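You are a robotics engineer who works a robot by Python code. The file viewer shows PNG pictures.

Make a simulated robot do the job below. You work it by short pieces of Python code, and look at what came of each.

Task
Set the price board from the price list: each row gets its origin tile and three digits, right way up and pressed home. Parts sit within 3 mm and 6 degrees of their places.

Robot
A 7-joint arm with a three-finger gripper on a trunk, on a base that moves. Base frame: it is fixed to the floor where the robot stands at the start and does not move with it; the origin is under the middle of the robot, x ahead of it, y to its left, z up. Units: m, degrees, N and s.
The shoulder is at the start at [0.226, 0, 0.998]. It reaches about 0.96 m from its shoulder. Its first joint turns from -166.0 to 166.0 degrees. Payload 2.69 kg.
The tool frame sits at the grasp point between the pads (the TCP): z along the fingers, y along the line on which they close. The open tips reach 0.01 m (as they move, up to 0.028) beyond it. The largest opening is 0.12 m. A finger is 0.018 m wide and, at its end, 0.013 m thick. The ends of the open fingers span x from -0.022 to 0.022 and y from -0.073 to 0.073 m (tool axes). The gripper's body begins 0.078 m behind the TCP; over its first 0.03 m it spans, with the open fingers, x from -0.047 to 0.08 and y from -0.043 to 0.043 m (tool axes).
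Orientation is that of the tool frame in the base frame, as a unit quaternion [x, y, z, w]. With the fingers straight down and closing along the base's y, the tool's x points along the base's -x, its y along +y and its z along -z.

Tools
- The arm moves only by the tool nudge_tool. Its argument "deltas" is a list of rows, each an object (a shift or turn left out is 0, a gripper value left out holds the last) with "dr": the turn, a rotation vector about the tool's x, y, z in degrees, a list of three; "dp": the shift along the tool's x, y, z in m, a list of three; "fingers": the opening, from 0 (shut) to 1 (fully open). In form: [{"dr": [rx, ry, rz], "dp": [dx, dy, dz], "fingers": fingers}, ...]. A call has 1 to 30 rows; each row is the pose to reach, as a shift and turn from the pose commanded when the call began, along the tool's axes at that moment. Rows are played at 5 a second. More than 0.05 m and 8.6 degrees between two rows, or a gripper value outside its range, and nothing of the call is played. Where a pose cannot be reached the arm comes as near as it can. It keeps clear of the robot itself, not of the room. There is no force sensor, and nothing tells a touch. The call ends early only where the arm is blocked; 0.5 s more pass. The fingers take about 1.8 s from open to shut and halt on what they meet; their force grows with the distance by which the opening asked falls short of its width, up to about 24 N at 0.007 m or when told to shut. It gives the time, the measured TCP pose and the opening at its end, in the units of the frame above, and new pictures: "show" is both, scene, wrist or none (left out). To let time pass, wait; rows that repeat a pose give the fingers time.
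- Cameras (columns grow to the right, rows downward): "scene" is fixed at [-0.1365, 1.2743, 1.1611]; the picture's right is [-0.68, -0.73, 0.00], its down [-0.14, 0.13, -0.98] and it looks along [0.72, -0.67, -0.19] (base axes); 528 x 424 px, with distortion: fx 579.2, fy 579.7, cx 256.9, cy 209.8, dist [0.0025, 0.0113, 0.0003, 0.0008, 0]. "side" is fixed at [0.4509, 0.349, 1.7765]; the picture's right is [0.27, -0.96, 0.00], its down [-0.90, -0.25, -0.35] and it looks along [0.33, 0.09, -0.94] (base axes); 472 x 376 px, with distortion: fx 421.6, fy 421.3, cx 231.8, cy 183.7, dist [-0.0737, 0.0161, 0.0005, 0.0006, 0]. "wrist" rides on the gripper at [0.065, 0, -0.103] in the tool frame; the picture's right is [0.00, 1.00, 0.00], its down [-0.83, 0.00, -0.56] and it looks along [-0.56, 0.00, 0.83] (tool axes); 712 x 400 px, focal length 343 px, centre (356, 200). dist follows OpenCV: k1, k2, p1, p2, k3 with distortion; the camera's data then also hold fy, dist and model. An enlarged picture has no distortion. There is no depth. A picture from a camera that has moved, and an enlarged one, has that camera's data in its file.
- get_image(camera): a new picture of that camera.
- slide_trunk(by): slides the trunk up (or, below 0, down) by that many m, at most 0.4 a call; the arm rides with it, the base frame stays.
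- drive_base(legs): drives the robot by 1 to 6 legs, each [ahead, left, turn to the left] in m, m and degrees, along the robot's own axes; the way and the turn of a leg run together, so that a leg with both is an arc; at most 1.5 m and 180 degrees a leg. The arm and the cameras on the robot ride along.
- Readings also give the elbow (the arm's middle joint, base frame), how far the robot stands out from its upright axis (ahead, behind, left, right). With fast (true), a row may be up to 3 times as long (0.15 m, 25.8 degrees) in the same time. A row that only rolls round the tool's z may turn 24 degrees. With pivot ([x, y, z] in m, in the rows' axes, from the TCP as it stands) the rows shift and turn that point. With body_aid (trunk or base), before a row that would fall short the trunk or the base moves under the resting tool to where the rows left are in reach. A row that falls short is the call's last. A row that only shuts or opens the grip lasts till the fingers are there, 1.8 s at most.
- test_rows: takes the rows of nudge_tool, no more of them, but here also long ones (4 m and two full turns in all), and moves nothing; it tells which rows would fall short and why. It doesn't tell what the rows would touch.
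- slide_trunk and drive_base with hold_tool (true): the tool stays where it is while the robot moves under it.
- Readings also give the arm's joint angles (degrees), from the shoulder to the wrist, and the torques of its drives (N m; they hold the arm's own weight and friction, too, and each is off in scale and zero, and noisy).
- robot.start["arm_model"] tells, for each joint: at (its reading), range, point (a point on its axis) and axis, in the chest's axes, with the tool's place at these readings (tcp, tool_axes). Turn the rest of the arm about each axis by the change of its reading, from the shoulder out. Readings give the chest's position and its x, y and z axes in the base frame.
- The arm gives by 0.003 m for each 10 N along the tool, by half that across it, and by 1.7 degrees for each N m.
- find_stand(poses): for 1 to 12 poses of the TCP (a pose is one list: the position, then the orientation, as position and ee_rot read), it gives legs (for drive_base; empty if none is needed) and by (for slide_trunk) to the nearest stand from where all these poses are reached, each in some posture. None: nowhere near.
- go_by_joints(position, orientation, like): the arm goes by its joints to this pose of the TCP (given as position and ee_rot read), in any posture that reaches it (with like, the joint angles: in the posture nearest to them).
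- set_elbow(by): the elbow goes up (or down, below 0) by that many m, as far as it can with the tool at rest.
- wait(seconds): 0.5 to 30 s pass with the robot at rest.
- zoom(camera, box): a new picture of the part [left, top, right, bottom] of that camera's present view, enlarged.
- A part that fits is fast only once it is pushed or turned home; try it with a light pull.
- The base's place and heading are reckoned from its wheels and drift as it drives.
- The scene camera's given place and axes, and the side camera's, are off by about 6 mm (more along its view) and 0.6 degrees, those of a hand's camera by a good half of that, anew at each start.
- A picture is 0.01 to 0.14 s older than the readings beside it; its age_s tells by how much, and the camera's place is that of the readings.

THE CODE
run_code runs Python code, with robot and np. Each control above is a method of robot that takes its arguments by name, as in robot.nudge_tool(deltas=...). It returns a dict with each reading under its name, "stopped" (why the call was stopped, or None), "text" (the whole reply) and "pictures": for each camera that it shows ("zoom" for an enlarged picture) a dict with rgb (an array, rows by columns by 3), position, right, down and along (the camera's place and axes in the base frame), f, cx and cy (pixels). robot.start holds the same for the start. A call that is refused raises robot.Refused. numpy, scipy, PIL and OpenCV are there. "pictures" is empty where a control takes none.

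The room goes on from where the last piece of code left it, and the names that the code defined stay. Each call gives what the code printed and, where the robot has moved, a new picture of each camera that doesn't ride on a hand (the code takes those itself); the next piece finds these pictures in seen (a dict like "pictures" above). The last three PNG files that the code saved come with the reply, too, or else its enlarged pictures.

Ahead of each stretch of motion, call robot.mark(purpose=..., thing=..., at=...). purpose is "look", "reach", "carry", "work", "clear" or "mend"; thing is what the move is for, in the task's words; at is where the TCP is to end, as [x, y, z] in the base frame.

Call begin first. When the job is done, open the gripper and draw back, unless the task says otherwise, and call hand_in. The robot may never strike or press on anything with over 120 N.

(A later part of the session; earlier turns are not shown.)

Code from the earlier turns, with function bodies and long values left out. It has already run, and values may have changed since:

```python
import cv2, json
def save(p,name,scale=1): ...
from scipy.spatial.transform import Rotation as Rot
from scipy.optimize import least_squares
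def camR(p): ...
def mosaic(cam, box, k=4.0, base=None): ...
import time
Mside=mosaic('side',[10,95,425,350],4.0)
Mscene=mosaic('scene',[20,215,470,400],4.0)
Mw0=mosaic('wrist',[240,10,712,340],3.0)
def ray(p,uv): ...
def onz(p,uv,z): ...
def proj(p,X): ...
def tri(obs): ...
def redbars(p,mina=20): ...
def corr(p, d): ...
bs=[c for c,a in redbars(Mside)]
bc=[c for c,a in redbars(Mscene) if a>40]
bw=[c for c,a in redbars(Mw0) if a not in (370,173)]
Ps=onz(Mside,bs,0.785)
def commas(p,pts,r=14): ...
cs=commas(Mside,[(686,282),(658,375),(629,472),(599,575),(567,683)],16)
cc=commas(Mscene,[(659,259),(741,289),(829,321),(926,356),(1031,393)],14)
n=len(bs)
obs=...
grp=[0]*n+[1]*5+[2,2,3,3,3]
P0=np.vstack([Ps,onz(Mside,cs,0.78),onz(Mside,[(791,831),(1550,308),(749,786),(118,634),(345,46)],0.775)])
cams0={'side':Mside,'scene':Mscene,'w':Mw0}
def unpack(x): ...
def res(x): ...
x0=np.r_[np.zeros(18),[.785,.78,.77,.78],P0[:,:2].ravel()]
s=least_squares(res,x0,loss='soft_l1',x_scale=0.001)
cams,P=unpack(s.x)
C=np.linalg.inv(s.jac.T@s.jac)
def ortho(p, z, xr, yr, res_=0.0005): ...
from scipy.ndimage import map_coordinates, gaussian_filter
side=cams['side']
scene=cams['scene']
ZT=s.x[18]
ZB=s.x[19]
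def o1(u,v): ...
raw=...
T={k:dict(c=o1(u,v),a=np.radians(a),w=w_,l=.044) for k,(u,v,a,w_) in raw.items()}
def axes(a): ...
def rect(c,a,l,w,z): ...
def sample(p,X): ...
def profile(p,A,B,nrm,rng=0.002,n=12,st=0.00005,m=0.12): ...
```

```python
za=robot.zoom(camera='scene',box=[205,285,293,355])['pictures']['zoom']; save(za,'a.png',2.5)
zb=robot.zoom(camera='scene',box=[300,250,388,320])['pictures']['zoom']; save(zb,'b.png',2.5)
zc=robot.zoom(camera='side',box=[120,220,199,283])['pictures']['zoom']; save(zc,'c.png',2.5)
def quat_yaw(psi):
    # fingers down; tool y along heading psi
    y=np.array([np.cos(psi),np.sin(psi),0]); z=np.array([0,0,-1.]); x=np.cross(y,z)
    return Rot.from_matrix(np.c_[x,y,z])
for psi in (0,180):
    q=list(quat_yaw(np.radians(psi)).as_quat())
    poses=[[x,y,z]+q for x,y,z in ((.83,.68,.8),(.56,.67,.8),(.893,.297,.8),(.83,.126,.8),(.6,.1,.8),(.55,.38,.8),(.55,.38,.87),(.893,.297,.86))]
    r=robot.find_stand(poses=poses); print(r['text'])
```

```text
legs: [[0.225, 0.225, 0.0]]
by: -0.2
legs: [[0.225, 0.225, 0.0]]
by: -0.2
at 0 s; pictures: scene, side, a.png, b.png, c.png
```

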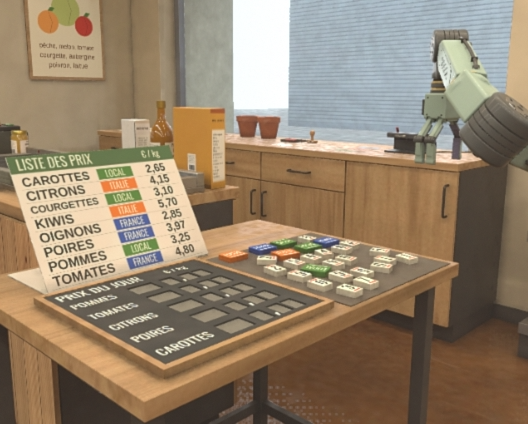

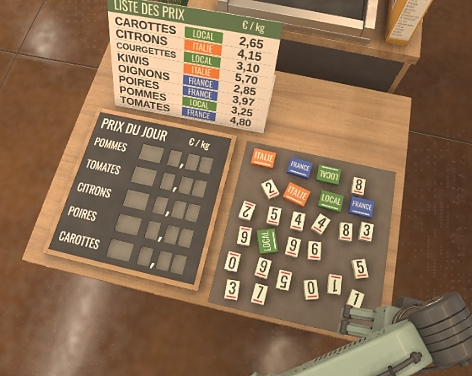

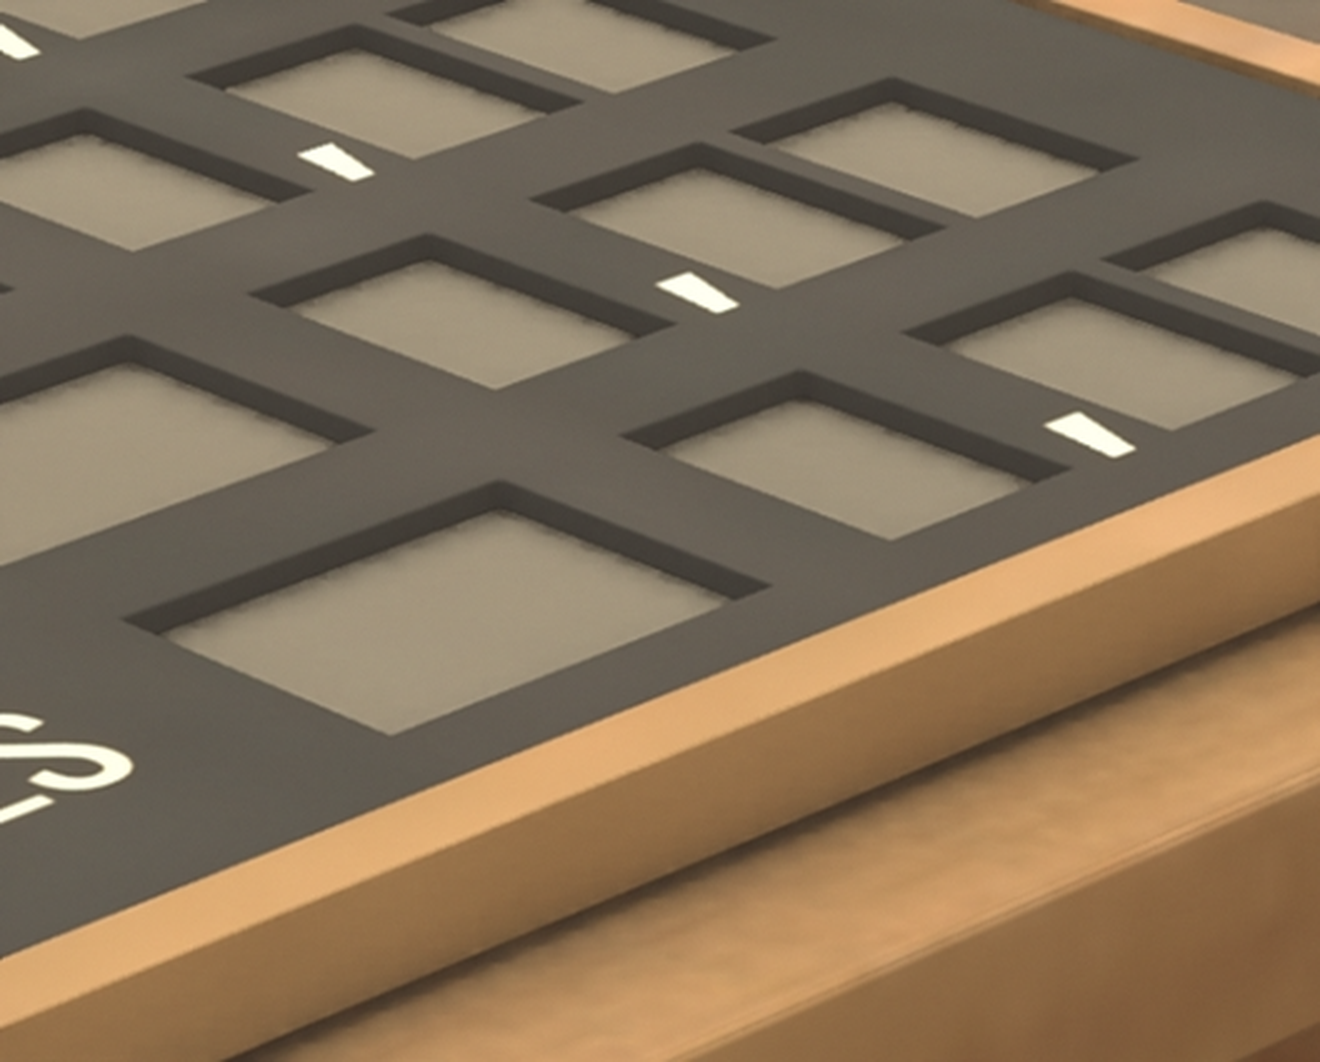

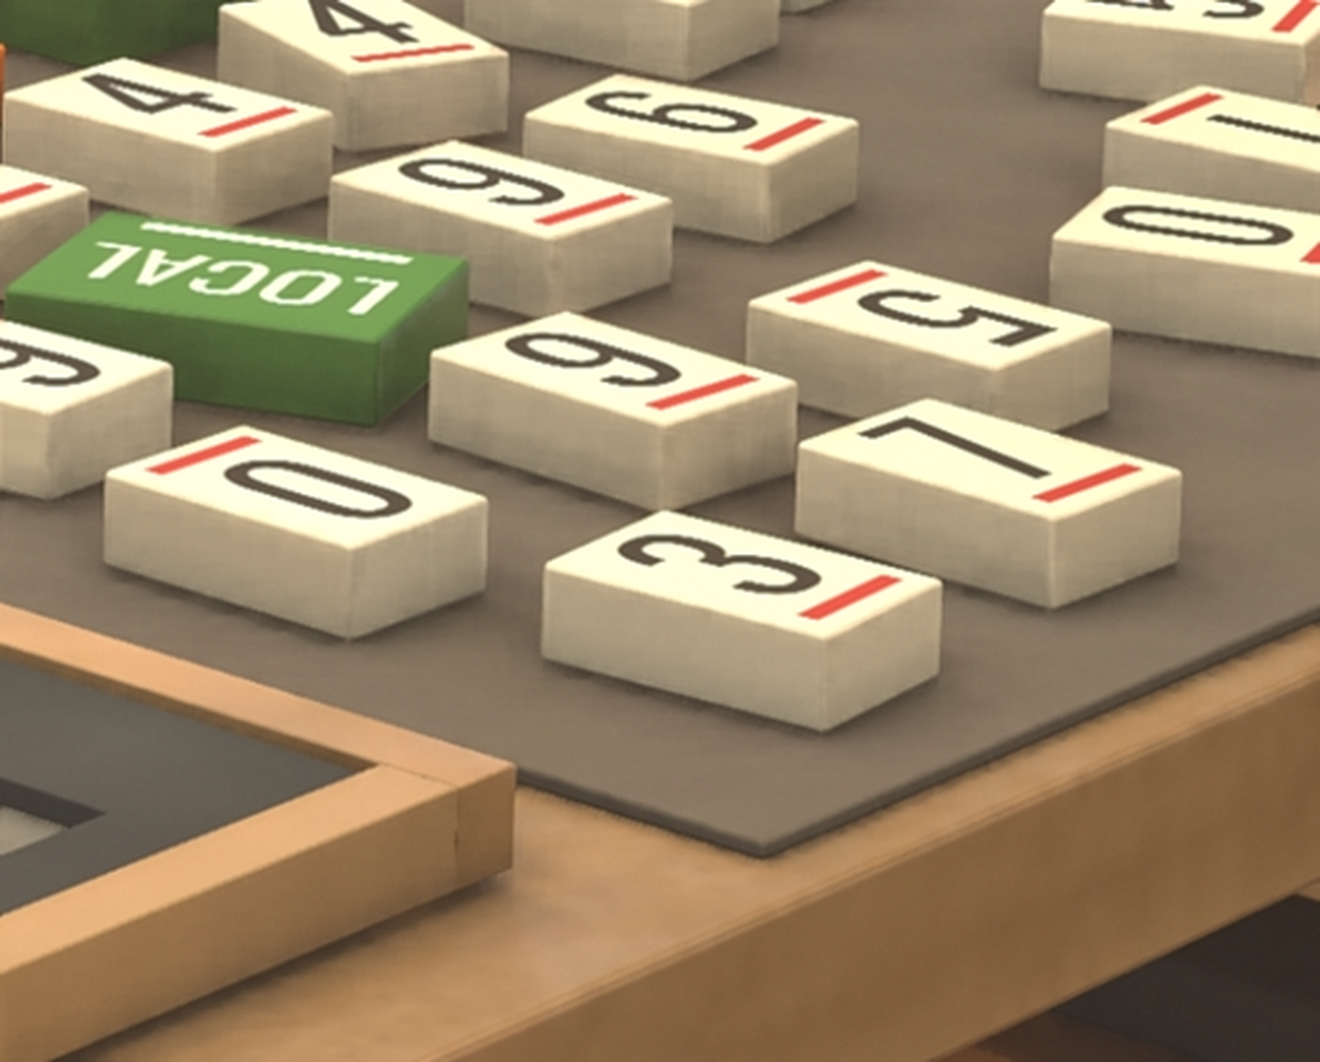

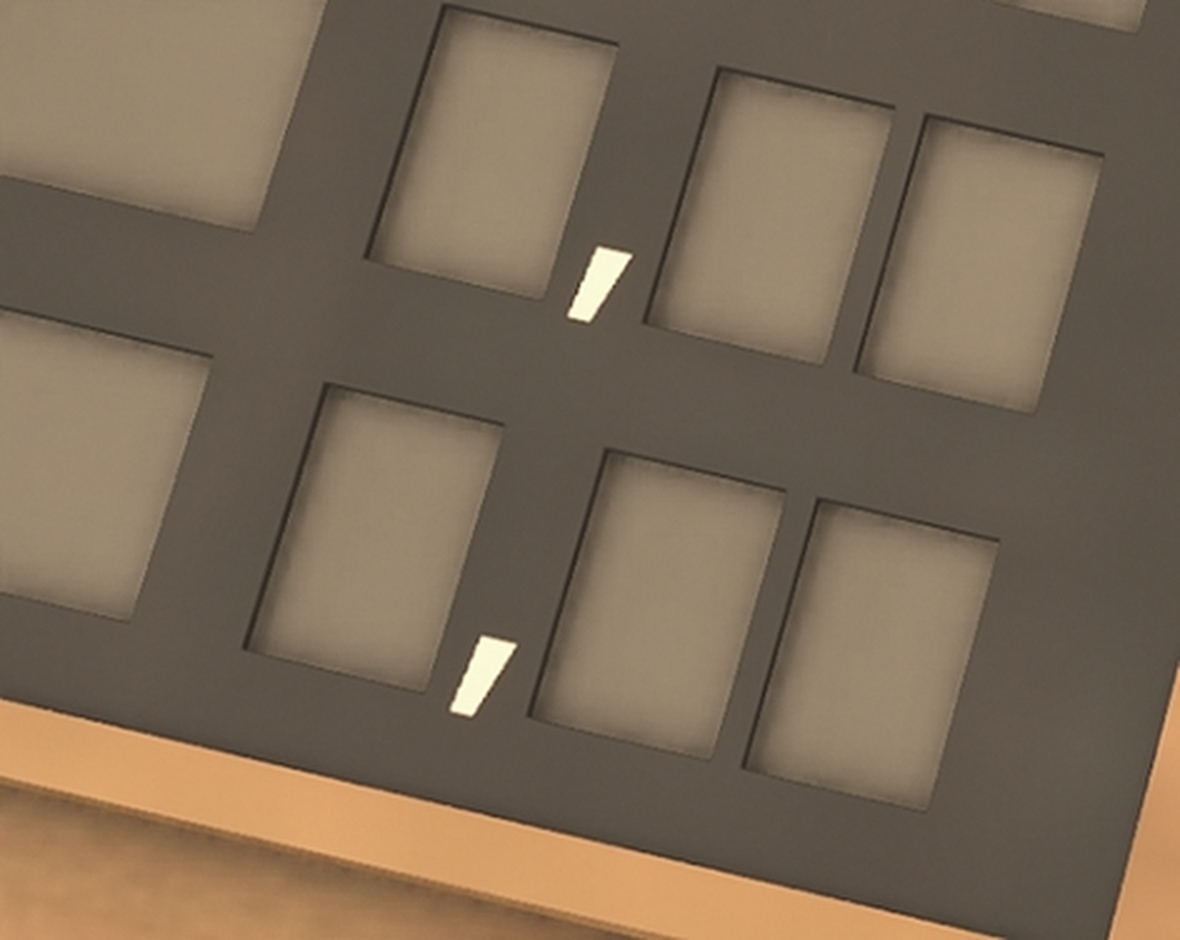

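```python
def edgepts(p,A,B,inside,rng,kind,n=8,m=0.15,minstep=12,sig=0.8):
    # subpixel edge points near the projected segment; kind: +1 brighter inside, -1 darker inside, 0 any colour step
    if 'f32' not in p: p['f32']=p['rgb'].astype(np.float32)
    t=np.linspace(m,1-m,n); X=A+(B-A)*t[:,None]
    if (((X-p['position'])@np.array(p['along']))<0.02).any(): return []
    uv=proj(p,X); a,b,i=proj(p,[A,B,inside])
    e=(b-a)/np.linalg.norm(b-a); nn=np.array([-e[1],e[0]])
    if nn@(i-a)<0: nn=-nn
    H,W=p['rgb'].shape[:2]; out=[]
    for k in range(n):
        dist=(X[k]-p['position'])@np.array(p['along']); r=max(2.0,rng*p['f']/dist)
        d=np.arange(-r-3,r+3.01,0.25)
        q=uv[k]+d[:,None,None]*nn+np.array([-2,-1,0,1,2.])[None,:,None]*e
        if q[...,0].min()<3 or q[...,1].min()<3 or q[...,0].max()>W-4 or q[...,1].max()>H-4: continue
        if 'mask' in p and p['mask'][q[...,1].astype(int),q[...,0].astype(int)].any(): continue
        v=np.stack([map_coordinates(p['f32'][...,c],[q[...,1],q[...,0]],order=1).mean(1) for c in range(3)],-1)
        g=gaussian_filter(v,(sig*4,0),order=(1,0),mode='nearest')*4
        sc=np.linalg.norm(g,axis=1)/1.732 if kind==0 else kind*g.mean(1)
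        j=12+np.argmax(sc[12:-12])
        if sc[j]*2.8<minstep or sc[j]<sc[j-1] or sc[j]<sc[j+1]: continue
        off=0.5*(sc[j-1]-sc[j+1])/(sc[j-1]-2*sc[j]+sc[j+1]-1e-12)
        out.append(uv[k]+(d[j]+0.25*off)*nn)
    return out
def linedist(p,A,B,uv):
    # signed distance (m) of pixel rays from the plane through the camera and the segment
    o=np.array(p['position']); N=np.cross(A-o,B-o); N/=np.linalg.norm(N,axis=-1,keepdims=True)
    d=ray(p,uv); dep=(((A+B)/2-o)@np.array(p['along']))
    return (d*N).sum(-1)*dep
# board model: b=[x,y,yaw,z,depth,pitch,v1,v2,v3,l,wo,wd]; origin = middle of the CITRONS origin pocket
def pocket(b,r,c):
    u,v=axes(b[2]); cen=b[:2]+u*(2-r)*b[5]+v*([0,b[6],b[7],b[8]][c])
    return cen,b[9],(b[10] if c==0 else b[11])
def pocket_edge(b,key):
    r,c,e,low=key; cen,l,w_=pocket(b,r,c); Q=rect(cen,b[2],l,w_,b[3]-(b[4] if low else 0))
    return Q[e],Q[(e+1)%4],Q.mean(0)
def board_obs(p,b,rng,skip=(),rim=True,n=6):
    O=[]
    for r in range(5):
        for c in range(4):
            if (r,c) in skip: continue
            for e in range(4):
                A,B,I=pocket_edge(b,(r,c,e,0)); inn=I-(A+B)/2; inn/=np.linalg.norm(inn)
                vv=np.array(p['position'])-A; far=(vv@inn)/vv[2]
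                if far<=0.0: O+=[((r,c,e,0),q) for q in edgepts(p,A,B,I,rng,1,n=n)]
                elif far>0.15:
                    A2,B2,I2=pocket_edge(b,(r,c,e,1)); mm=0.3 if far>1 or abs(vv[0])+abs(vv[1])>1.5*vv[2] else 0.2
                    O+=[((r,c,e,1),q) for q in edgepts(p,A2,B2,I2,rng,1,n=n,m=mm)]
                    if rim and rng<0.0008: O+=[((r,c,e,0),q) for q in edgepts(p,A,B,I,rng,-1,n=n,minstep=6)]
    return O
def board_res(p,b,O):
    ks={k:pocket_edge(b,k) for k in set(k for k,_ in O)}
    A=np.array([ks[k][0] for k,_ in O]);B=np.array([ks[k][1] for k,_ in O])
    return linedist(p,A,B,np.array([q for _,q in O]))
b=np.array([0.98-706*.0004,0.90-561.5*.0004,np.radians(2.3),ZB,.0036,.066,-.064,-.112,-.148,.0452,.0592,.0312])
for rng in (0.002,0.001,0.0006):
    O1=board_obs(side,b,rng); O2=board_obs(scene,b,rng*0.7) if rng<0.002 else []
    def f(x):
        r=[board_res(side,x,O1)/1e-4,[(x[3]-ZB)/1e-3,(x[4]-.0036)/1e-3]]
        if O2: r.append(board_res(scene,x,O2)/1e-4)
        return np.concatenate(r)
    ss=least_squares(f,b,loss='soft_l1',x_scale=1e-3); b=ss.x
    print(len(O1),len(O2),np.round(b*1000,2),np.degrees(b[2]),np.median(np.abs(ss.fun)))
# tiles
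def tile_edges(p,c,a,l,w_,z,h=0.014):
    top=rect(c,a,l,w_,z); bot=rect(c,a,l,w_,z-h); out=[]
    for e in range(4):
        A,B=top[e],top[(e+1)%4]; o=(A+B)/2-top.mean(0); o/=np.linalg.norm(o)
        vv=np.array(p['position'])-A; k=(vv@o)/vv[2]
        out.append((e,k))
    return top,bot,out
def fit_tile(p,t,z,rngs=(0.0015,0.0007),free_size=False):
    x=np.r_[t['c'],t['a'],t['l'],t['w']]
    for rng in rngs:
        top,bot,es=tile_edges(p,x[:2],x[2],x[3],x[4],z); O=[]
        for e,k in es:
            if k<0.0: O+=[(e,0,q) for q in edgepts(p,top[e],top[(e+1)%4],top.mean(0),rng,0)]
            elif k>0.12: O+=[(e,1,q) for q in edgepts(p,top[e],top[(e+1)%4],top.mean(0),min(rng,k*0.007),1,minstep=8)]
            else: O+=[(e,2,q) for q in edgepts(p,bot[e],bot[(e+1)%4],bot.mean(0),rng,0)]
        E=np.array([o[0] for o in O]); K=np.array([o[1] for o in O]); UV=np.array([o[2] for o in O])
        def f(y):
            Q=np.array([rect(y[:2],y[2],y[3],y[4],z),rect(y[:2],y[2],y[3]-BEV,y[4]-BEV,z),rect(y[:2],y[2],y[3],y[4],z-0.014)])
            return np.r_[linedist(p,Q[K,E],Q[K,(E+1)%4],UV)/1e-4,(y[3:]-[t['l'],t['w']])/(2e-3 if free_size else 1e-5)]
        ss=least_squares(f,x,loss='soft_l1',x_scale=1e-3); x=ss.x
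    return x,len(O),np.median(np.abs(ss.fun))
BEV=0.0
for k,t in T.items():
    x,n_,m_=fit_tile(side,t,ZT,free_size=True); print(k,np.round(x[:2],4),round(np.degrees(x[2]),1),np.round(x[3:]*1000,2),n_,round(m_,2))
    t['c']=x[:2];t['a']=x[2]
```

```text
480 0 [ 697.85  675.64   40.37  775.93    2.15   65.76  -63.79 -111.63 -147.51
   44.24   58.28   30.34] 2.3129242770040426 0.23415247247161008
480 414 [ 698.27  676.18   40.4   775.29    4.07   65.86  -63.91 -111.82 -147.75
   44.84   58.97   30.81] 2.314910369069569 0.3767837406363038
720 684 [ 698.28  676.17   40.55  775.32    3.65   65.82  -63.86 -111.72 -147.63
   44.89   58.95   30.98] 2.323100007535866 0.43548293284147044
IT_a [0.8929 0.3941] 1.4 [43.35 57.47] 32 0.15
FR_a [0.8922 0.2976] -2.9 [43.12 57.2 ] 32 0.15
LO_a [0.893  0.2227] 181.3 [43.16 59.05] 25 0.13
8_a [0.8819 0.1419] 2.0 [43.42 29.57] 32 0.13
2_a [0.8148 0.3571] 41.3 [43.48 29.6 ] 32 0.12
IT_b [0.8189 0.2898] -11.8 [43.33 57.52] 32 0.19
LO_b [0.8244 0.2031] -1.4 [43.22 58.  ] 24 0.2
FR_b [0.8294 0.1252] 0.9 [43.15 57.16] 32 0.22
2_b [0.7446 0.3995] 175.4 [43.54 29.04] 32 0.13
5_a [0.7491 0.3316] 2.9 [43.47 29.53] 32 0.16
4_a [0.7515 0.2715] 2.1 [43.44 28.9 ] 32 0.16
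4_b [0.7592 0.2157] -19.6 [43.43 29.62] 32 0.12
8_b [0.7564 0.1522] 7.5 [43.45 29.57] 32 0.14
3_a [0.7696 0.1034] 0.8 [43.47 29.59] 32 0.11
6_b [0.6808 0.3889] 185.3 [43.57 29.69] 32 0.12
LO_c [0.6835 0.3319] 112.2 [42.19 57.2 ] 32 0.21
9_a [0.6857 0.2688] 0.3 [43.55 28.91] 32 0.15
6_a [0.6905 0.2169] 9.6 [43.49 29.56] 32 0.18
5_b [0.6761 0.1024] 21.2 [44.   29.61] 24 0.08
0_b [0.6132 0.4002] 181.5 [43.56 29.39] 32 0.19
9_b [0.6175 0.3263] -1.7 [43.51 29.67] 32 0.11
5_c [0.6028 0.2717] 181.6 [43.49 28.96] 32 0.18
0_a [0.5988 0.206 ] 19.2 [42.6 29.6] 32 0.13
1_b [0.6245 0.1545] 185.7 [43.5  29.58] 32 0.1
1_a [0.5996 0.1012] -9.2 [44.88 29.6 ] 25 0.19
3_b [0.5498 0.3836] 6.3 [42.57 29.66] 32 0.18
7_a [0.5564 0.3196] 0.1 [44.   29.57] 24 0.14
at 0 s; pictures: none, as the robot has not moved
```

```python
def polydist(Pa,Pb):
    # separating distance of two convex polygons (negative: overlap)
    def segd(P,Q):
        m=1e9
        for i in range(len(Q)):
            a,c=Q[i],Q[(i+1)%len(Q)]; t=np.clip((P-a)@(c-a)/((c-a)@(c-a)),0,1)
            m=min(m,np.linalg.norm(P-(a+t[:,None]*(c-a)),axis=1).min())
        return m
    sep=-1e9
    for Q in (Pa,Pb):
        for i in range(len(Q)):
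            e=Q[(i+1)%len(Q)]-Q[i]; n_=np.array([-e[1],e[0]])/np.linalg.norm(e)
            sep=max(sep,(Pa@n_).min()-(Pb@n_).max(),(Pb@n_).min()-(Pa@n_).max())
    return sep if sep<0 else min(segd(Pa,Pb),segd(Pb,Pa))
def clearance(k,flip,present,g=0.050,sh=0.0):
    t=T[k]; a=t['a']+np.pi*flip; u,v=axes(a); c=t['c']+u*sh
    F=[rect(c+u*(g/2+.0065),a,.013,.044,0)[:,:2],rect(c-u*(g/2+.0065),a,.013,.018,0)[:,:2]]
    out=[]
    for f_ in F:
        out.append(min((round(polydist(f_,rect(T[j]['c'],T[j]['a'],.044,T[j]['w'],0)[:,:2])*1000,1),j) for j in present if j!=k))
    return out
for k in T: print(k,clearance(k,0,T),clearance(k,1,T))
AM=robot.start['arm_model']; q0=np.radians(AM['at']); AX=np.array(AM['axis']); AX/=np.linalg.norm(AX,axis=1)[:,None]; PT=np.array(AM['point']); RG=np.radians(AM['range'])
def fk(q):
    R=np.eye(3);t=np.zeros(3);pts=[];axs=[]
    for i in range(7):
        pts.append(R@PT[i]+t); axs.append(R@AX[i])
        Ri=Rot.from_rotvec(AX[i]*(q[i]-q0[i])).as_matrix(); t=t+R@(PT[i]-Ri@PT[i]); R=R@Ri
    return R@np.array(AM['tcp'])+t,R@np.array(AM['tool_axes']).T,np.array(pts),np.array(axs)
def ik(pos,Rm,q):
    q=q.copy()
    for it in range(60):
        p_,R_,pts,axs=fk(q); e=np.r_[pos-p_,Rot.from_matrix(Rm@R_.T).as_rotvec()*0.3]
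        if np.linalg.norm(e)<1e-5: break
        J=np.vstack([np.cross(axs,p_-pts).T,axs.T*0.3]); e*=min(1,0.05/np.linalg.norm(e))
        q=np.clip(q+J.T@np.linalg.solve(J@J.T+1e-5*np.eye(6),e),RG[:,0],RG[:,1])
    return q,np.linalg.norm(e),pts
for st in ((0.13,0.36,0),(0.15,0.30,0),(0.11,0.38,-0.05)):
    ch=np.array([0.1255+st[0],st[1],0.998+st[2]]); print(st)
    q=q0.copy()
    for x,y,z in ((.82,.2,.8),(.83,.68,.8),(.56,.67,.8),(.893,.297,.8),(.83,.126,.8),(.6,.1,.8),(.55,.38,.8),(.55,.38,.87),(.56,.52,.8)):
        q,e,pts=ik(np.array([x,y,z])-ch,quat_yaw(0).as_matrix(),q); print((x,y,z),np.round(np.degrees(q)),round(e,4),np.round(pts[3]+ch,2))
```

```text
IT_a [(np.float64(47.3), 'FR_a'), (np.float64(26.1), '2_a')] [(np.float64(17.9), '2_a'), (np.float64(60.3), 'FR_a')]
FR_a [(np.float64(22.2), 'LO_a'), (np.float64(9.2), 'IT_b')] [(np.float64(8.6), 'IT_b'), (np.float64(35.2), 'LO_a')]
LO_a [(np.float64(7.7), 'LO_b'), (np.float64(35.6), 'FR_a')] [(np.float64(22.8), 'FR_a'), (np.float64(7.7), 'LO_b')]
8_a [(np.float64(29.0), 'LO_a'), (np.float64(-7.4), 'FR_b')] [(np.float64(-7.5), 'FR_b'), (np.float64(42.0), 'LO_a')]
2_a [(np.float64(13.7), 'IT_a'), (np.float64(9.2), 'IT_b')] [(np.float64(-3.8), 'IT_b'), (np.float64(22.1), 'IT_a')]
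IT_b [(np.float64(9.9), 'FR_a'), (np.float64(7.0), '4_a')] [(np.float64(3.8), '4_a'), (np.float64(11.9), 'FR_a')]
LO_b [(np.float64(8.0), 'LO_a'), (np.float64(4.8), '4_b')] [(np.float64(1.9), '4_b'), (np.float64(8.7), 'LO_a')]
FR_b [(np.float64(-7.4), '8_a'), (np.float64(0.2), '3_a')] [(np.float64(0.2), '3_a'), (np.float64(-7.1), '8_a')]
2_b [(np.float64(1.3), '6_b'), (np.float64(29.6), '2_a')] [(np.float64(20.6), '2_a'), (np.float64(3.5), '6_b')]
5_a [(np.float64(2.4), '2_a'), (np.float64(-7.1), 'LO_c')] [(np.float64(-7.1), 'LO_c'), (np.float64(8.8), '2_a')]
4_a [(np.float64(1.6), 'IT_b'), (np.float64(5.5), '9_a')] [(np.float64(5.4), '9_a'), (np.float64(1.6), 'IT_b')]
4_b [(np.float64(0.6), 'LO_b'), (np.float64(7.9), '6_a')] [(np.float64(1.6), '6_a'), (np.float64(4.6), 'LO_b')]
8_b [(np.float64(9.8), 'LO_b'), (np.float64(26.3), '3_a')] [(np.float64(15.7), '3_a'), (np.float64(11.7), 'FR_b')]
3_a [(np.float64(0.1), 'FR_b'), (np.float64(22.5), '8_b')] [(np.float64(9.5), '8_b'), (np.float64(0.2), 'FR_b')]
6_b [(np.float64(6.0), '0_b'), (np.float64(2.2), '2_b')] [(np.float64(2.2), '2_b'), (np.float64(6.8), '0_b')]
LO_c [(np.float64(-0.8), '6_b'), (np.float64(9.4), '9_a')] [(np.float64(4.6), '9_a'), (np.float64(3.0), '6_b')]
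9_a [(np.float64(5.3), '4_a'), (np.float64(22.6), '5_c')] [(np.float64(10.8), 'LO_c'), (np.float64(5.6), '4_a')]
6_a [(np.float64(3.0), '4_b'), (np.float64(30.0), '0_a')] [(np.float64(19.3), '9_a'), (np.float64(5.5), '4_b')]
5_b [(np.float64(28.2), '3_a'), (np.float64(15.9), '1_a')] [(np.float64(9.4), '1_a'), (np.float64(30.0), '8_b')]
0_b [(np.float64(3.2), '3_b'), (np.float64(6.4), '6_b')] [(np.float64(6.4), '6_b'), (np.float64(4.2), '3_b')]
9_b [(np.float64(-7.6), 'LO_c'), (np.float64(0.9), '7_a')] [(np.float64(0.5), '7_a'), (np.float64(-4.2), 'LO_c')]
5_c [(np.float64(11.7), '7_a'), (np.float64(22.7), '9_a')] [(np.float64(15.9), '9_b'), (np.float64(24.6), '7_a')]
0_a [(np.float64(18.2), '5_c'), (np.float64(31.9), '1_b')] [(np.float64(21.1), '1_b'), (np.float64(31.0), '5_c')]
1_b [(np.float64(10.6), '1_a'), (np.float64(32.7), '6_a')] [(np.float64(20.9), '5_b'), (np.float64(23.1), '1_a')]
1_a [(np.float64(10.7), '5_b'), (np.float64(36.3), '1_b')] [(np.float64(27.7), '1_b'), (np.float64(12.4), '5_b')]
3_b [(np.float64(3.7), '0_b'), (np.float64(38.2), '7_a')] [(np.float64(25.3), '7_a'), (np.float64(3.7), '0_b')]
7_a [(np.float64(0.7), '9_b'), (np.float64(37.7), '3_b')] [(np.float64(24.7), '3_b'), (np.float64(0.7), '9_b')]
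(0.13, 0.36, 0)
(0.82, 0.2, 0.8) [-33.  88.  83. 105. -90. -97.  18.] 0.0 [0.68 0.53 0.99]
(0.83, 0.68, 0.8) [-77.  88.  82.  86. -87. -98.  81.] 0.0 [0.47 0.7  0.99]
(0.56, 0.67, 0.8) [-120.   83.   80.  129.  -91. -102.   81.] 0.0 [0.21 0.69 0.96]
(0.893, 0.297, 0.8) [-40.  89.  84.  94. -90. -96.  36.] 0.0 [0.65 0.57 1.  ]
(0.83, 0.126, 0.8) [-22.  90.  84.  97. -90. -96.  15.] 0.0 [0.7  0.46 1.  ]
(0.6, 0.1, 0.8) [-19.  89.  83. 132. -94. -95. -23.] 0.0 [0.71 0.44 1.  ]
(0.55, 0.38, 0.8) [ -86.   81.   78.  147.  -98. -103.   16.] 0.05 [0.42 0.71 0.95]
(0.55, 0.38, 0.87) [ -81.   87.   60.  147. -117. -105.   13.] 0.05 [0.44 0.71 1.  ]
(0.56, 0.52, 0.8) [-108.   70.   75.  147.  -92. -115.   52.] 0.0117 [0.28 0.69 0.88]
(0.15, 0.3, 0)
(0.82, 0.2, 0.8) [-43.  86.  82. 113. -89. -99.  21.] 0.0 [0.66 0.52 0.98]
(0.83, 0.68, 0.8) [-80.  87.  80.  81. -85. -99.  90.] 0.0 [0.47 0.65 0.98]
(0.56, 0.67, 0.8) [-123.   82.   79.  121.  -88. -104.   93.] 0.0 [0.21 0.62 0.95]
(0.893, 0.297, 0.8) [-49.  87.  82. 100. -88. -98.  40.] 0.0 [0.64 0.55 0.98]
(0.83, 0.126, 0.8) [-32.  87.  82. 106. -90. -98.  16.] 0.0 [0.7  0.46 0.99]
(0.6, 0.1, 0.8) [-29.  87.  81. 142. -95. -98. -23.] 0.0 [0.71 0.44 0.98]
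(0.55, 0.38, 0.8) [-103.   75.   76.  147.  -98. -109.   34.] 0.05 [0.33 0.65 0.91]
(0.55, 0.38, 0.87) [ -97.   82.   58.  147. -117. -110.   29.] 0.05 [0.36 0.66 0.97]
(0.56, 0.52, 0.8) [-118.   70.   75.  144.  -90. -115.   66.] 0.0 [0.25 0.62 0.88]
(0.11, 0.38, -0.05)
(0.82, 0.2, 0.8) [ -29.   92.   79.   98.  -94. -100.   20.] 0.0 [0.67 0.52 0.97]
(0.83, 0.68, 0.8) [ -72.   90.   77.   83.  -88. -103.   79.] 0.0 [0.48 0.71 0.96]
(0.56, 0.67, 0.8) [-114.   83.   71.  128.  -96. -109.   75.] 0.0 [0.22 0.72 0.92]
(0.893, 0.297, 0.8) [-35.  94.  82.  87. -94. -99.  37.] 0.0 [0.65 0.56 0.98]
(0.83, 0.126, 0.8) [-18.  95.  82.  89. -95. -98.  18.] 0.0 [0.69 0.45 0.98]
(0.6, 0.1, 0.8) [ -17.   96.   79.  125. -102.  -96.  -20.] 0.0 [0.69 0.45 0.99]
(0.55, 0.38, 0.8) [ -73.   83.   65.  147. -109. -107.    8.] 0.05 [0.47 0.71 0.92]
(0.55, 0.38, 0.87) [ -70.   90.   52.  147. -124. -109.    6.] 0.0077 [0.48 0.71 0.97]
(0.56, 0.52, 0.8) [ -98.   76.   66.  146. -103. -115.   43.] 0.0 [0.32 0.73 0.88]
at 0 s; pictures: none, as the robot has not moved
```

```python
# tile, row, col, tool-y heading relative to the tile's up (deg)
PLAN=[('LO_b',0,0,0),('3_b',0,1,0),('2_a',0,2,0),('5_b',0,3,0),('FR_a',1,0,0),('4_b',1,1,0),('8_b',1,2,0),('0_a',1,3,0),
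('IT_b',2,0,0),('4_a',2,1,0),('1_a',2,2,0),('5_c',2,3,180),('FR_b',3,0,90),('3_a',3,1,90),('7_a',3,3,90),('9_a',3,2,0),('LO_c',4,0,0),('2_b',4,1,180),('6_a',4,2,180),('5_a',4,3,180)]
def wrap(a,lo=-90): return (a-lo)%360+lo
for st in ((0.03,0.38,0),(0.02,0.34,0)):
    ch=np.array([0.1255+st[0],st[1],0.998+st[2]]); print(st); q=q0.copy(); pp=90
    for k,r,c,rel in PLAN:
        for pos,psi in ((T[k]['c'],wrap(np.degrees(T[k]['a'])+rel)),(pocket(b,r,c)[0],wrap(np.degrees(b[2])+rel))):
            for ps in np.linspace(pp,psi,4)[1:]:
                q,e,pts=ik(np.r_[pos,0.82]-ch,quat_yaw(np.radians(ps)).as_matrix(),q)
            pp=psi
            print(k,round(psi),np.round(np.degrees(q)).astype(int),round(e,3),end=' | ')
        print()
z=robot.zoom(camera='scene',box=[395,85,495,170])['pictures']['zoom']; save(z,'a.png',2.5); Zfing_scene=z
z=robot.zoom(camera='wrist',box=[60,130,260,310])['pictures']['zoom']; save(z,'b.png',2); 
z=robot.zoom(camera='scene',box=[230,280,528,424])['pictures']['zoom']; save(z,'c.png',2); 
```

```text
(0.03, 0.38, 0)
LO_b -1 [-23  95  87  80 -94 -94  34] 0.0 | LO_b 2 [-59  94  86  63 -92 -95  84] 0.0 | 
3_b 6 [ -72   95   80  142 -101  -92   13] 0.0 | 3_b 2 [-58  94  86  71 -92 -95  74] 0.0 | 
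2_a 41 [-42  95  86  89 -95 -94   2] 0.0 | 2_a 2 [-56  94  86  76 -93 -95  68] 0.0 | 
5_b 21 [-18  97  87 102 -97 -92 -16] 0.0 | 5_b 2 [-54  94  86  78 -93 -95  63] 0.0 | 
FR_a -3 [-25  94  87  65 -93 -94  53] 0.0 | FR_a 2 [-71  93  85  81 -93 -95  77] 0.0 | 
4_b -20 [-30  95  86  96 -95 -93  43] 0.0 | 4_b 2 [-69  93  85  88 -93 -95  68] 0.0 | 
8_b 7 [-21  96  87  91 -96 -93  12] 0.0 | 8_b 2 [-66  93  85  92 -94 -95  61] 0.0 | 
0_a 19 [ -37   98   84  126 -100  -90  -19] 0.0 | 0_a 2 [-64  94  85  95 -94 -95  56] 0.0 | 
IT_b -12 [-34  94  86  86 -94 -94  49] 0.0 | IT_b 2 [-82  93  84  96 -93 -96  73] 0.0 | 
4_a 2 [-39  95  86 101 -96 -93  25] 0.0 | 4_a 2 [-79  93  84 103 -94 -95  64] 0.0 | 
1_a -9 [-19  98  86 115 -99 -90   3] 0.0 | 1_a 2 [-76  93  84 107 -95 -95  57] 0.0 | 
5_c 2 [-48  96  83 130 -99 -91   6] 0.0 | 5_c 182 [ -73  102   90  109 -102  -86 -127] 0.0 | 
FR_b 91 [-11  98  92  70 -98 -91 -60] 0.0 | FR_b 92 [-92  96  86 108 -97 -92 -18] 0.0 | 
3_a 91 [-13  99  92  83 -99 -89 -70] 0.0 | 3_a 92 [-89  97  86 115 -98 -91 -28] 0.0 | 
7_a 90 [ -60  103   83  140 -103  -85  -80] 0.0 | 7_a 92 [-82  98  85 121 -99 -90 -42] 0.0 | 
9_a 0 [-43  96  85 115 -97 -92  18] 0.0 | 9_a 2 [-85  92  82 119 -96 -95  53] 0.0 | 
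LO_c 112 [ -53  101   88  117 -101  -87  -86] 0.0 | LO_c 2 [-102   92   82  118  -95  -96   71] 0.0 | 
2_b -5 [-55  95  85 105 -96 -93  44] 0.0 | 2_b 182 [-100  103   87  126 -102  -85 -118] 0.0 | 
6_a 190 [ -35  111   96  111 -108  -78 -172] 0.001 | 6_a 182 [ -96  108   88  130 -105  -80 -125] 0.0 | 
5_a 183 [ -46  108   96  104 -106  -80 -148] 0.0 | 5_a 182 [ -92  109   88  133 -106  -79 -131] 0.0 | 
(0.02, 0.34, 0)
LO_b -1 [-27  94  86  80 -93 -94  38] 0.0 | LO_b 2 [-56  94  86  51 -90 -95  92] 0.0 | 
3_b 6 [ -78   93   80  140 -100  -94   21] 0.0 | 3_b 2 [-57  93  86  63 -91 -95  82] 0.0 | 
2_a 41 [-45  94  86  87 -94 -95   7] 0.0 | 2_a 2 [-56  93  86  69 -92 -95  75] 0.0 | 
5_b 21 [-24  96  86 105 -97 -92 -12] 0.0 | 5_b 2 [-54  93  86  72 -92 -95  70] 0.0 | 
FR_a -3 [-28  94  87  63 -92 -95  58] 0.0 | FR_a 2 [-69  93  85  73 -92 -95  84] 0.0 | 
4_b -20 [-35  94  85  97 -95 -94  47] 0.0 | 4_b 2 [-69  93  85  81 -92 -96  75] 0.0 | 
8_b 7 [-26  95  86  93 -95 -94  16] 0.0 | 8_b 2 [-67  93  85  86 -92 -96  68] 0.0 | 
0_a 19 [-43  96  83 127 -99 -91 -14] 0.0 | 0_a 2 [-65  93  85  89 -93 -95  63] 0.0 | 
IT_b -12 [-38  94  86  85 -93 -95  54] 0.0 | IT_b 2 [-81  92  84  88 -92 -96  80] 0.0 | 
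4_a 2 [-43  94  85 101 -95 -94  30] 0.0 | 4_a 2 [-79  92  84  96 -93 -96  70] 0.0 | 
1_a -9 [-26  96  85 118 -98 -91   6] 0.0 | 1_a 2 [-77  92  83 101 -93 -96  63] 0.0 | 
5_c 2 [-55  94  82 130 -98 -93  12] 0.0 | 5_c 182 [ -75   99   88  104  -99  -89 -122] 0.0 | 
FR_b 91 [-16  96  90  72 -96 -92 -57] 0.0 | FR_b 92 [-91  94  85 101 -95 -94 -12] 0.0 | 
3_a 91 [-19  97  90  85 -97 -91 -68] 0.0 | 3_a 92 [-89  95  85 109 -96 -93 -22] 0.0 | 
7_a 90 [ -67   99   82  139 -102  -88  -73] 0.0 | 7_a 92 [-84  95  84 117 -97 -93 -35] 0.0 | 
9_a 0 [-48  94  84 114 -96 -94  23] 0.0 | 9_a 2 [-86  91  82 114 -94 -97  60] 0.0 | 
LO_c 112 [-57  98  86 116 -99 -90 -81] 0.0 | LO_c 2 [-101   90   82  111  -93  -98   77] 0.0 | 
2_b -5 [-58  93  84 102 -94 -95  50] 0.0 | 2_b 182 [-100   98   86  120  -99  -89 -112] 0.0 | 
6_a 190 [ -41  104   91  111 -102  -85 -169] 0.0 | 6_a 182 [ -97   99   85  125 -100  -88 -120] 0.0 | 
5_a 183 [ -51  101   91  102 -101  -87 -144] 0.0 | 5_a 182 [ -94  100   85  128 -101  -88 -126] 0.0 |
at 0 s; pictures: a.png, b.png, c.png
```

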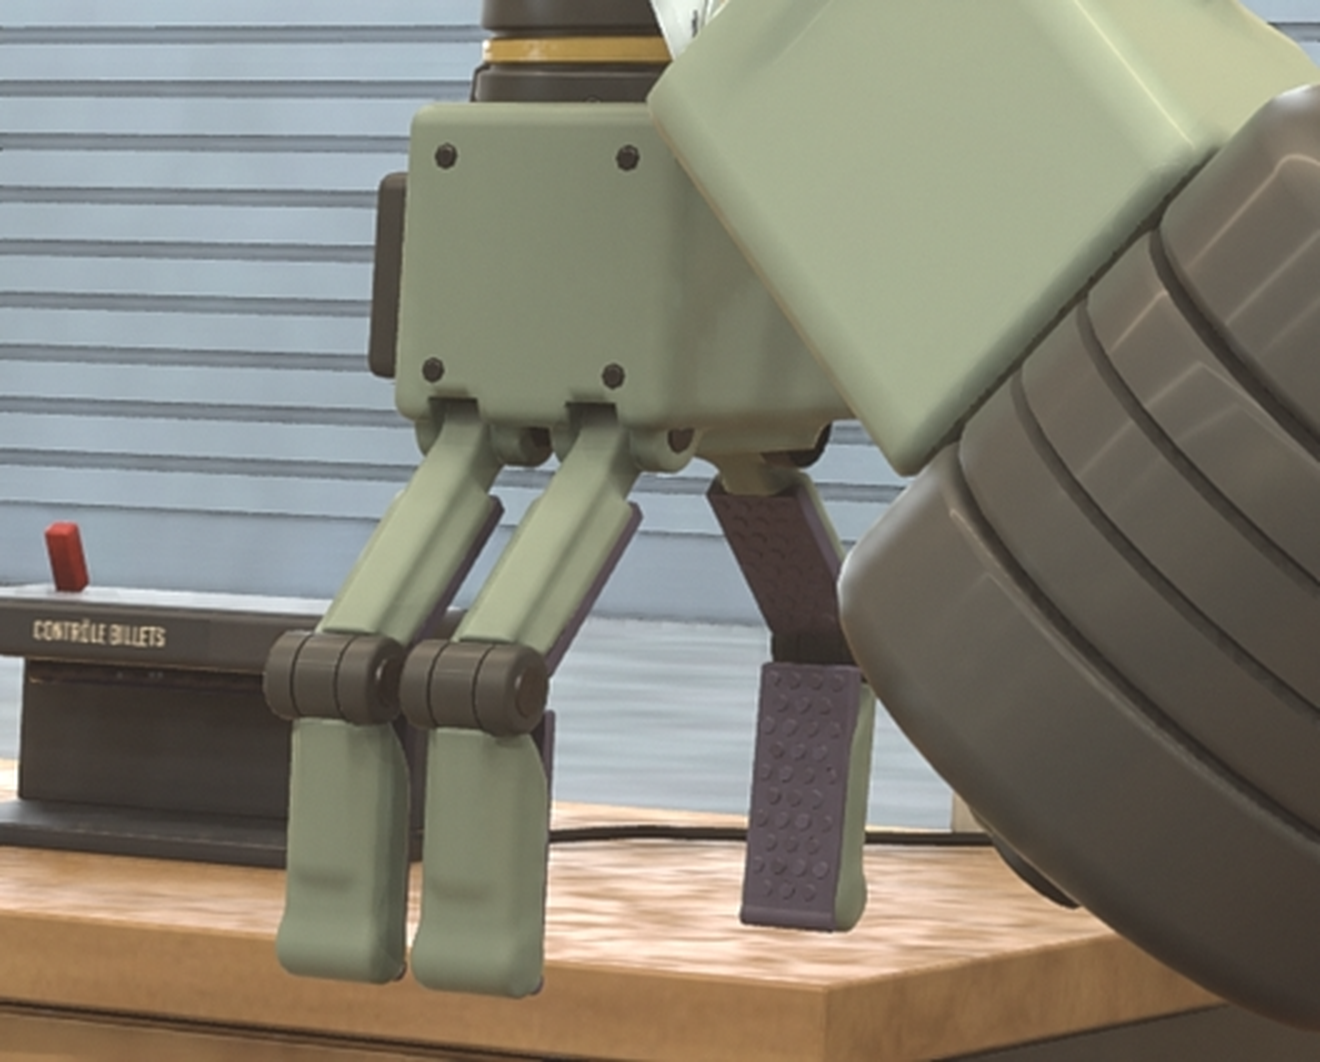

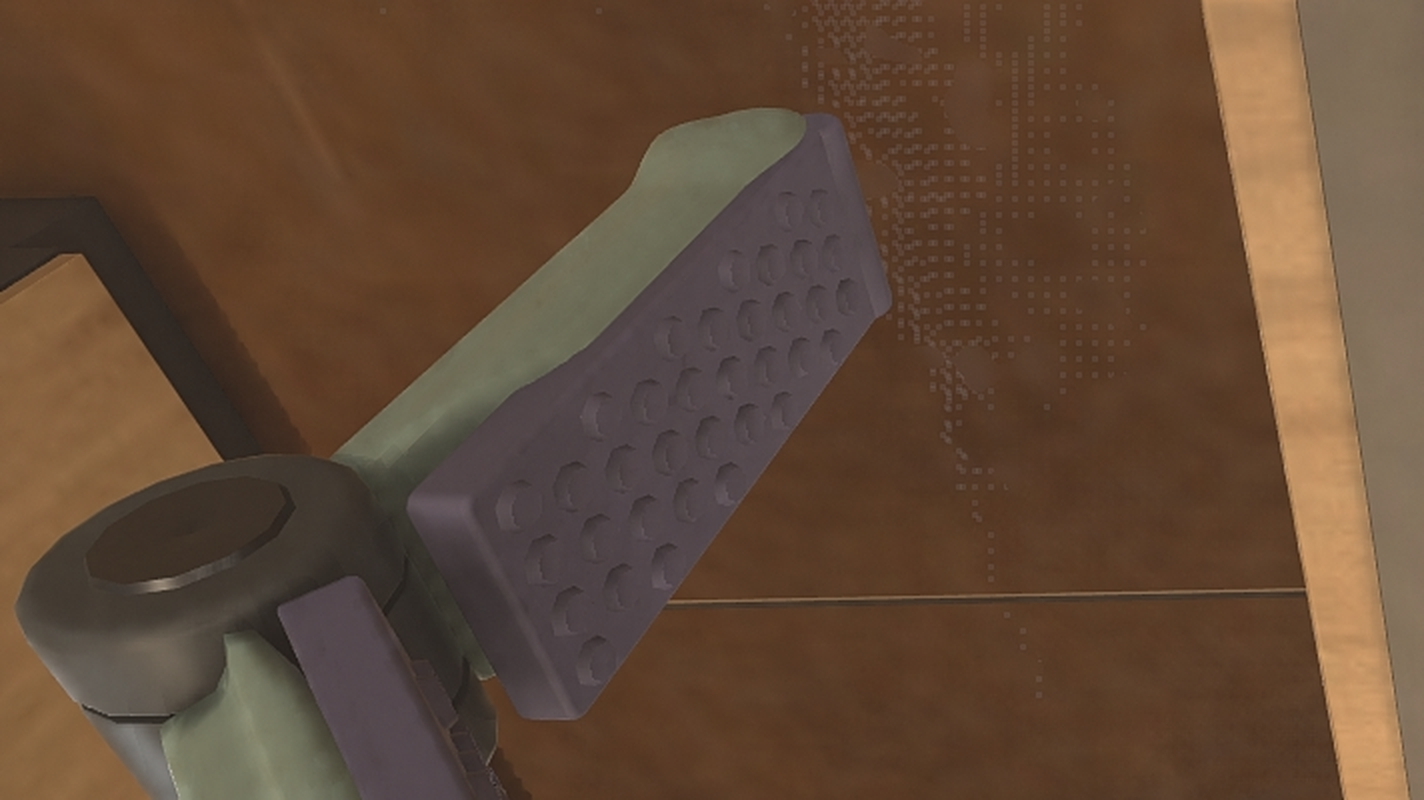

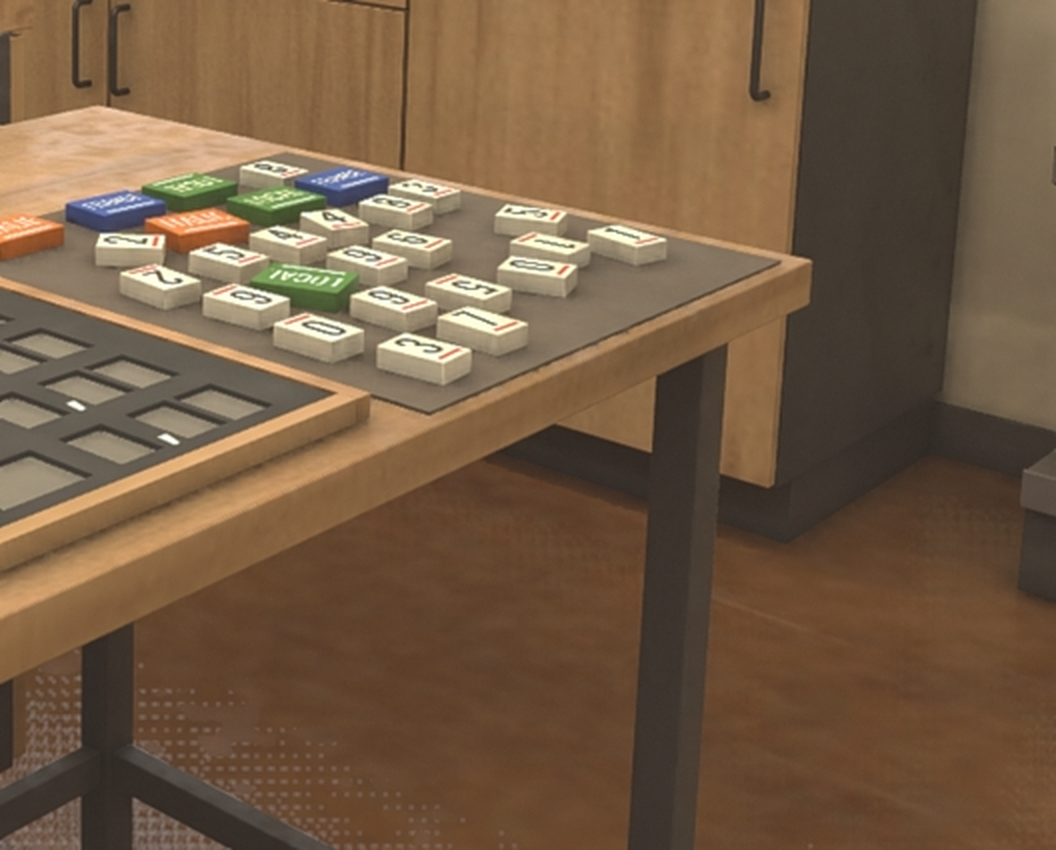

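```python
VIEWS=[dict(p=Mw0,pos=np.array(robot.start['position']),rot=np.array(robot.start['ee_rot']),stand=0)]
robot.mark(purpose='reach',thing='LOCAL origin tile',at=[0.554,0.488,1.021])
r=robot.drive_base(legs=[[0.03,0.38,0]]); print(r['text'])
last=r
Mw1=mosaic('wrist',[0,0,712,400],2.0); save(Mw1,'w1.png')
print({k:v for k,v in r.items() if k not in('text','pictures')})
print({k:v for k,v in Mw1.items() if k!='rgb'})
```

```text
t: 3.4
position: [0.5582, 0.4947, 1.0216]
ee_rot: [0.003, 1.0, 0.0, 0.0]
finger_gap: 0.1201
joint angles: [-83.4, 103.0, 52.2, 122.4, -123.6, -112.5, -50.4]
joint torques: [-0.02, 13.23, -7.84, -4.43, -0.1, -0.08, 0.11]
elbow: [0.3302, 0.7283, 1.0975]
trunk travel left (down, up): [-0.575, 0.038]
robot x, y, heading: [0.0318, 0.3912, -0.1]
stands out: [0.575, 0.306, 0.412, 0.306]
chest position: [0.1598, 0.3872, 0.9972]
chest axes: [[1.0, -0.0045, -0.0001], [0.0045, 1.0, -0.001], [0.0001, 0.001, 1.0]]
{'stopped': None, 't': 3.4, 'position': [0.5582, 0.4947, 1.0216], 'ee_rot': [0.003, 1.0, 0.0, 0.0], 'finger_gap': 0.1201, 'joint angles': [-83.4, 103.0, 52.2, 122.4, -123.6, -112.5, -50.4], 'joint torques': [-0.02, 13.23, -7.84, -4.43, -0.1, -0.08, 0.11], 'elbow': [0.3302, 0.7283, 1.0975], 'trunk travel left (down, up)': [-0.575, 0.038], 'robot x, y, heading': [0.0318, 0.3912, -0.1], 'stands out': [0.575, 0.306, 0.412, 0.306], 'chest position': [0.1598, 0.3872, 0.9972], 'chest axes': [[1.0, -0.0045, -0.0001], [0.0045, 1.0, -0.001], [0.0001, 0.001, 1.0]]}
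{'position': array([0.4938, 0.4953, 1.1232]), 'right': array([-9.0e-04,  1.0e+00, -2.1e-03]), 'down': array([0.8318, 0.002 , 0.5549]), 'along': array([ 0.5549, -0.0012, -0.8318]), 'f': 685.6, 'cx': 712.0, 'cy': 400.0}
at 3 s; pictures: scene, side, w1.png
```

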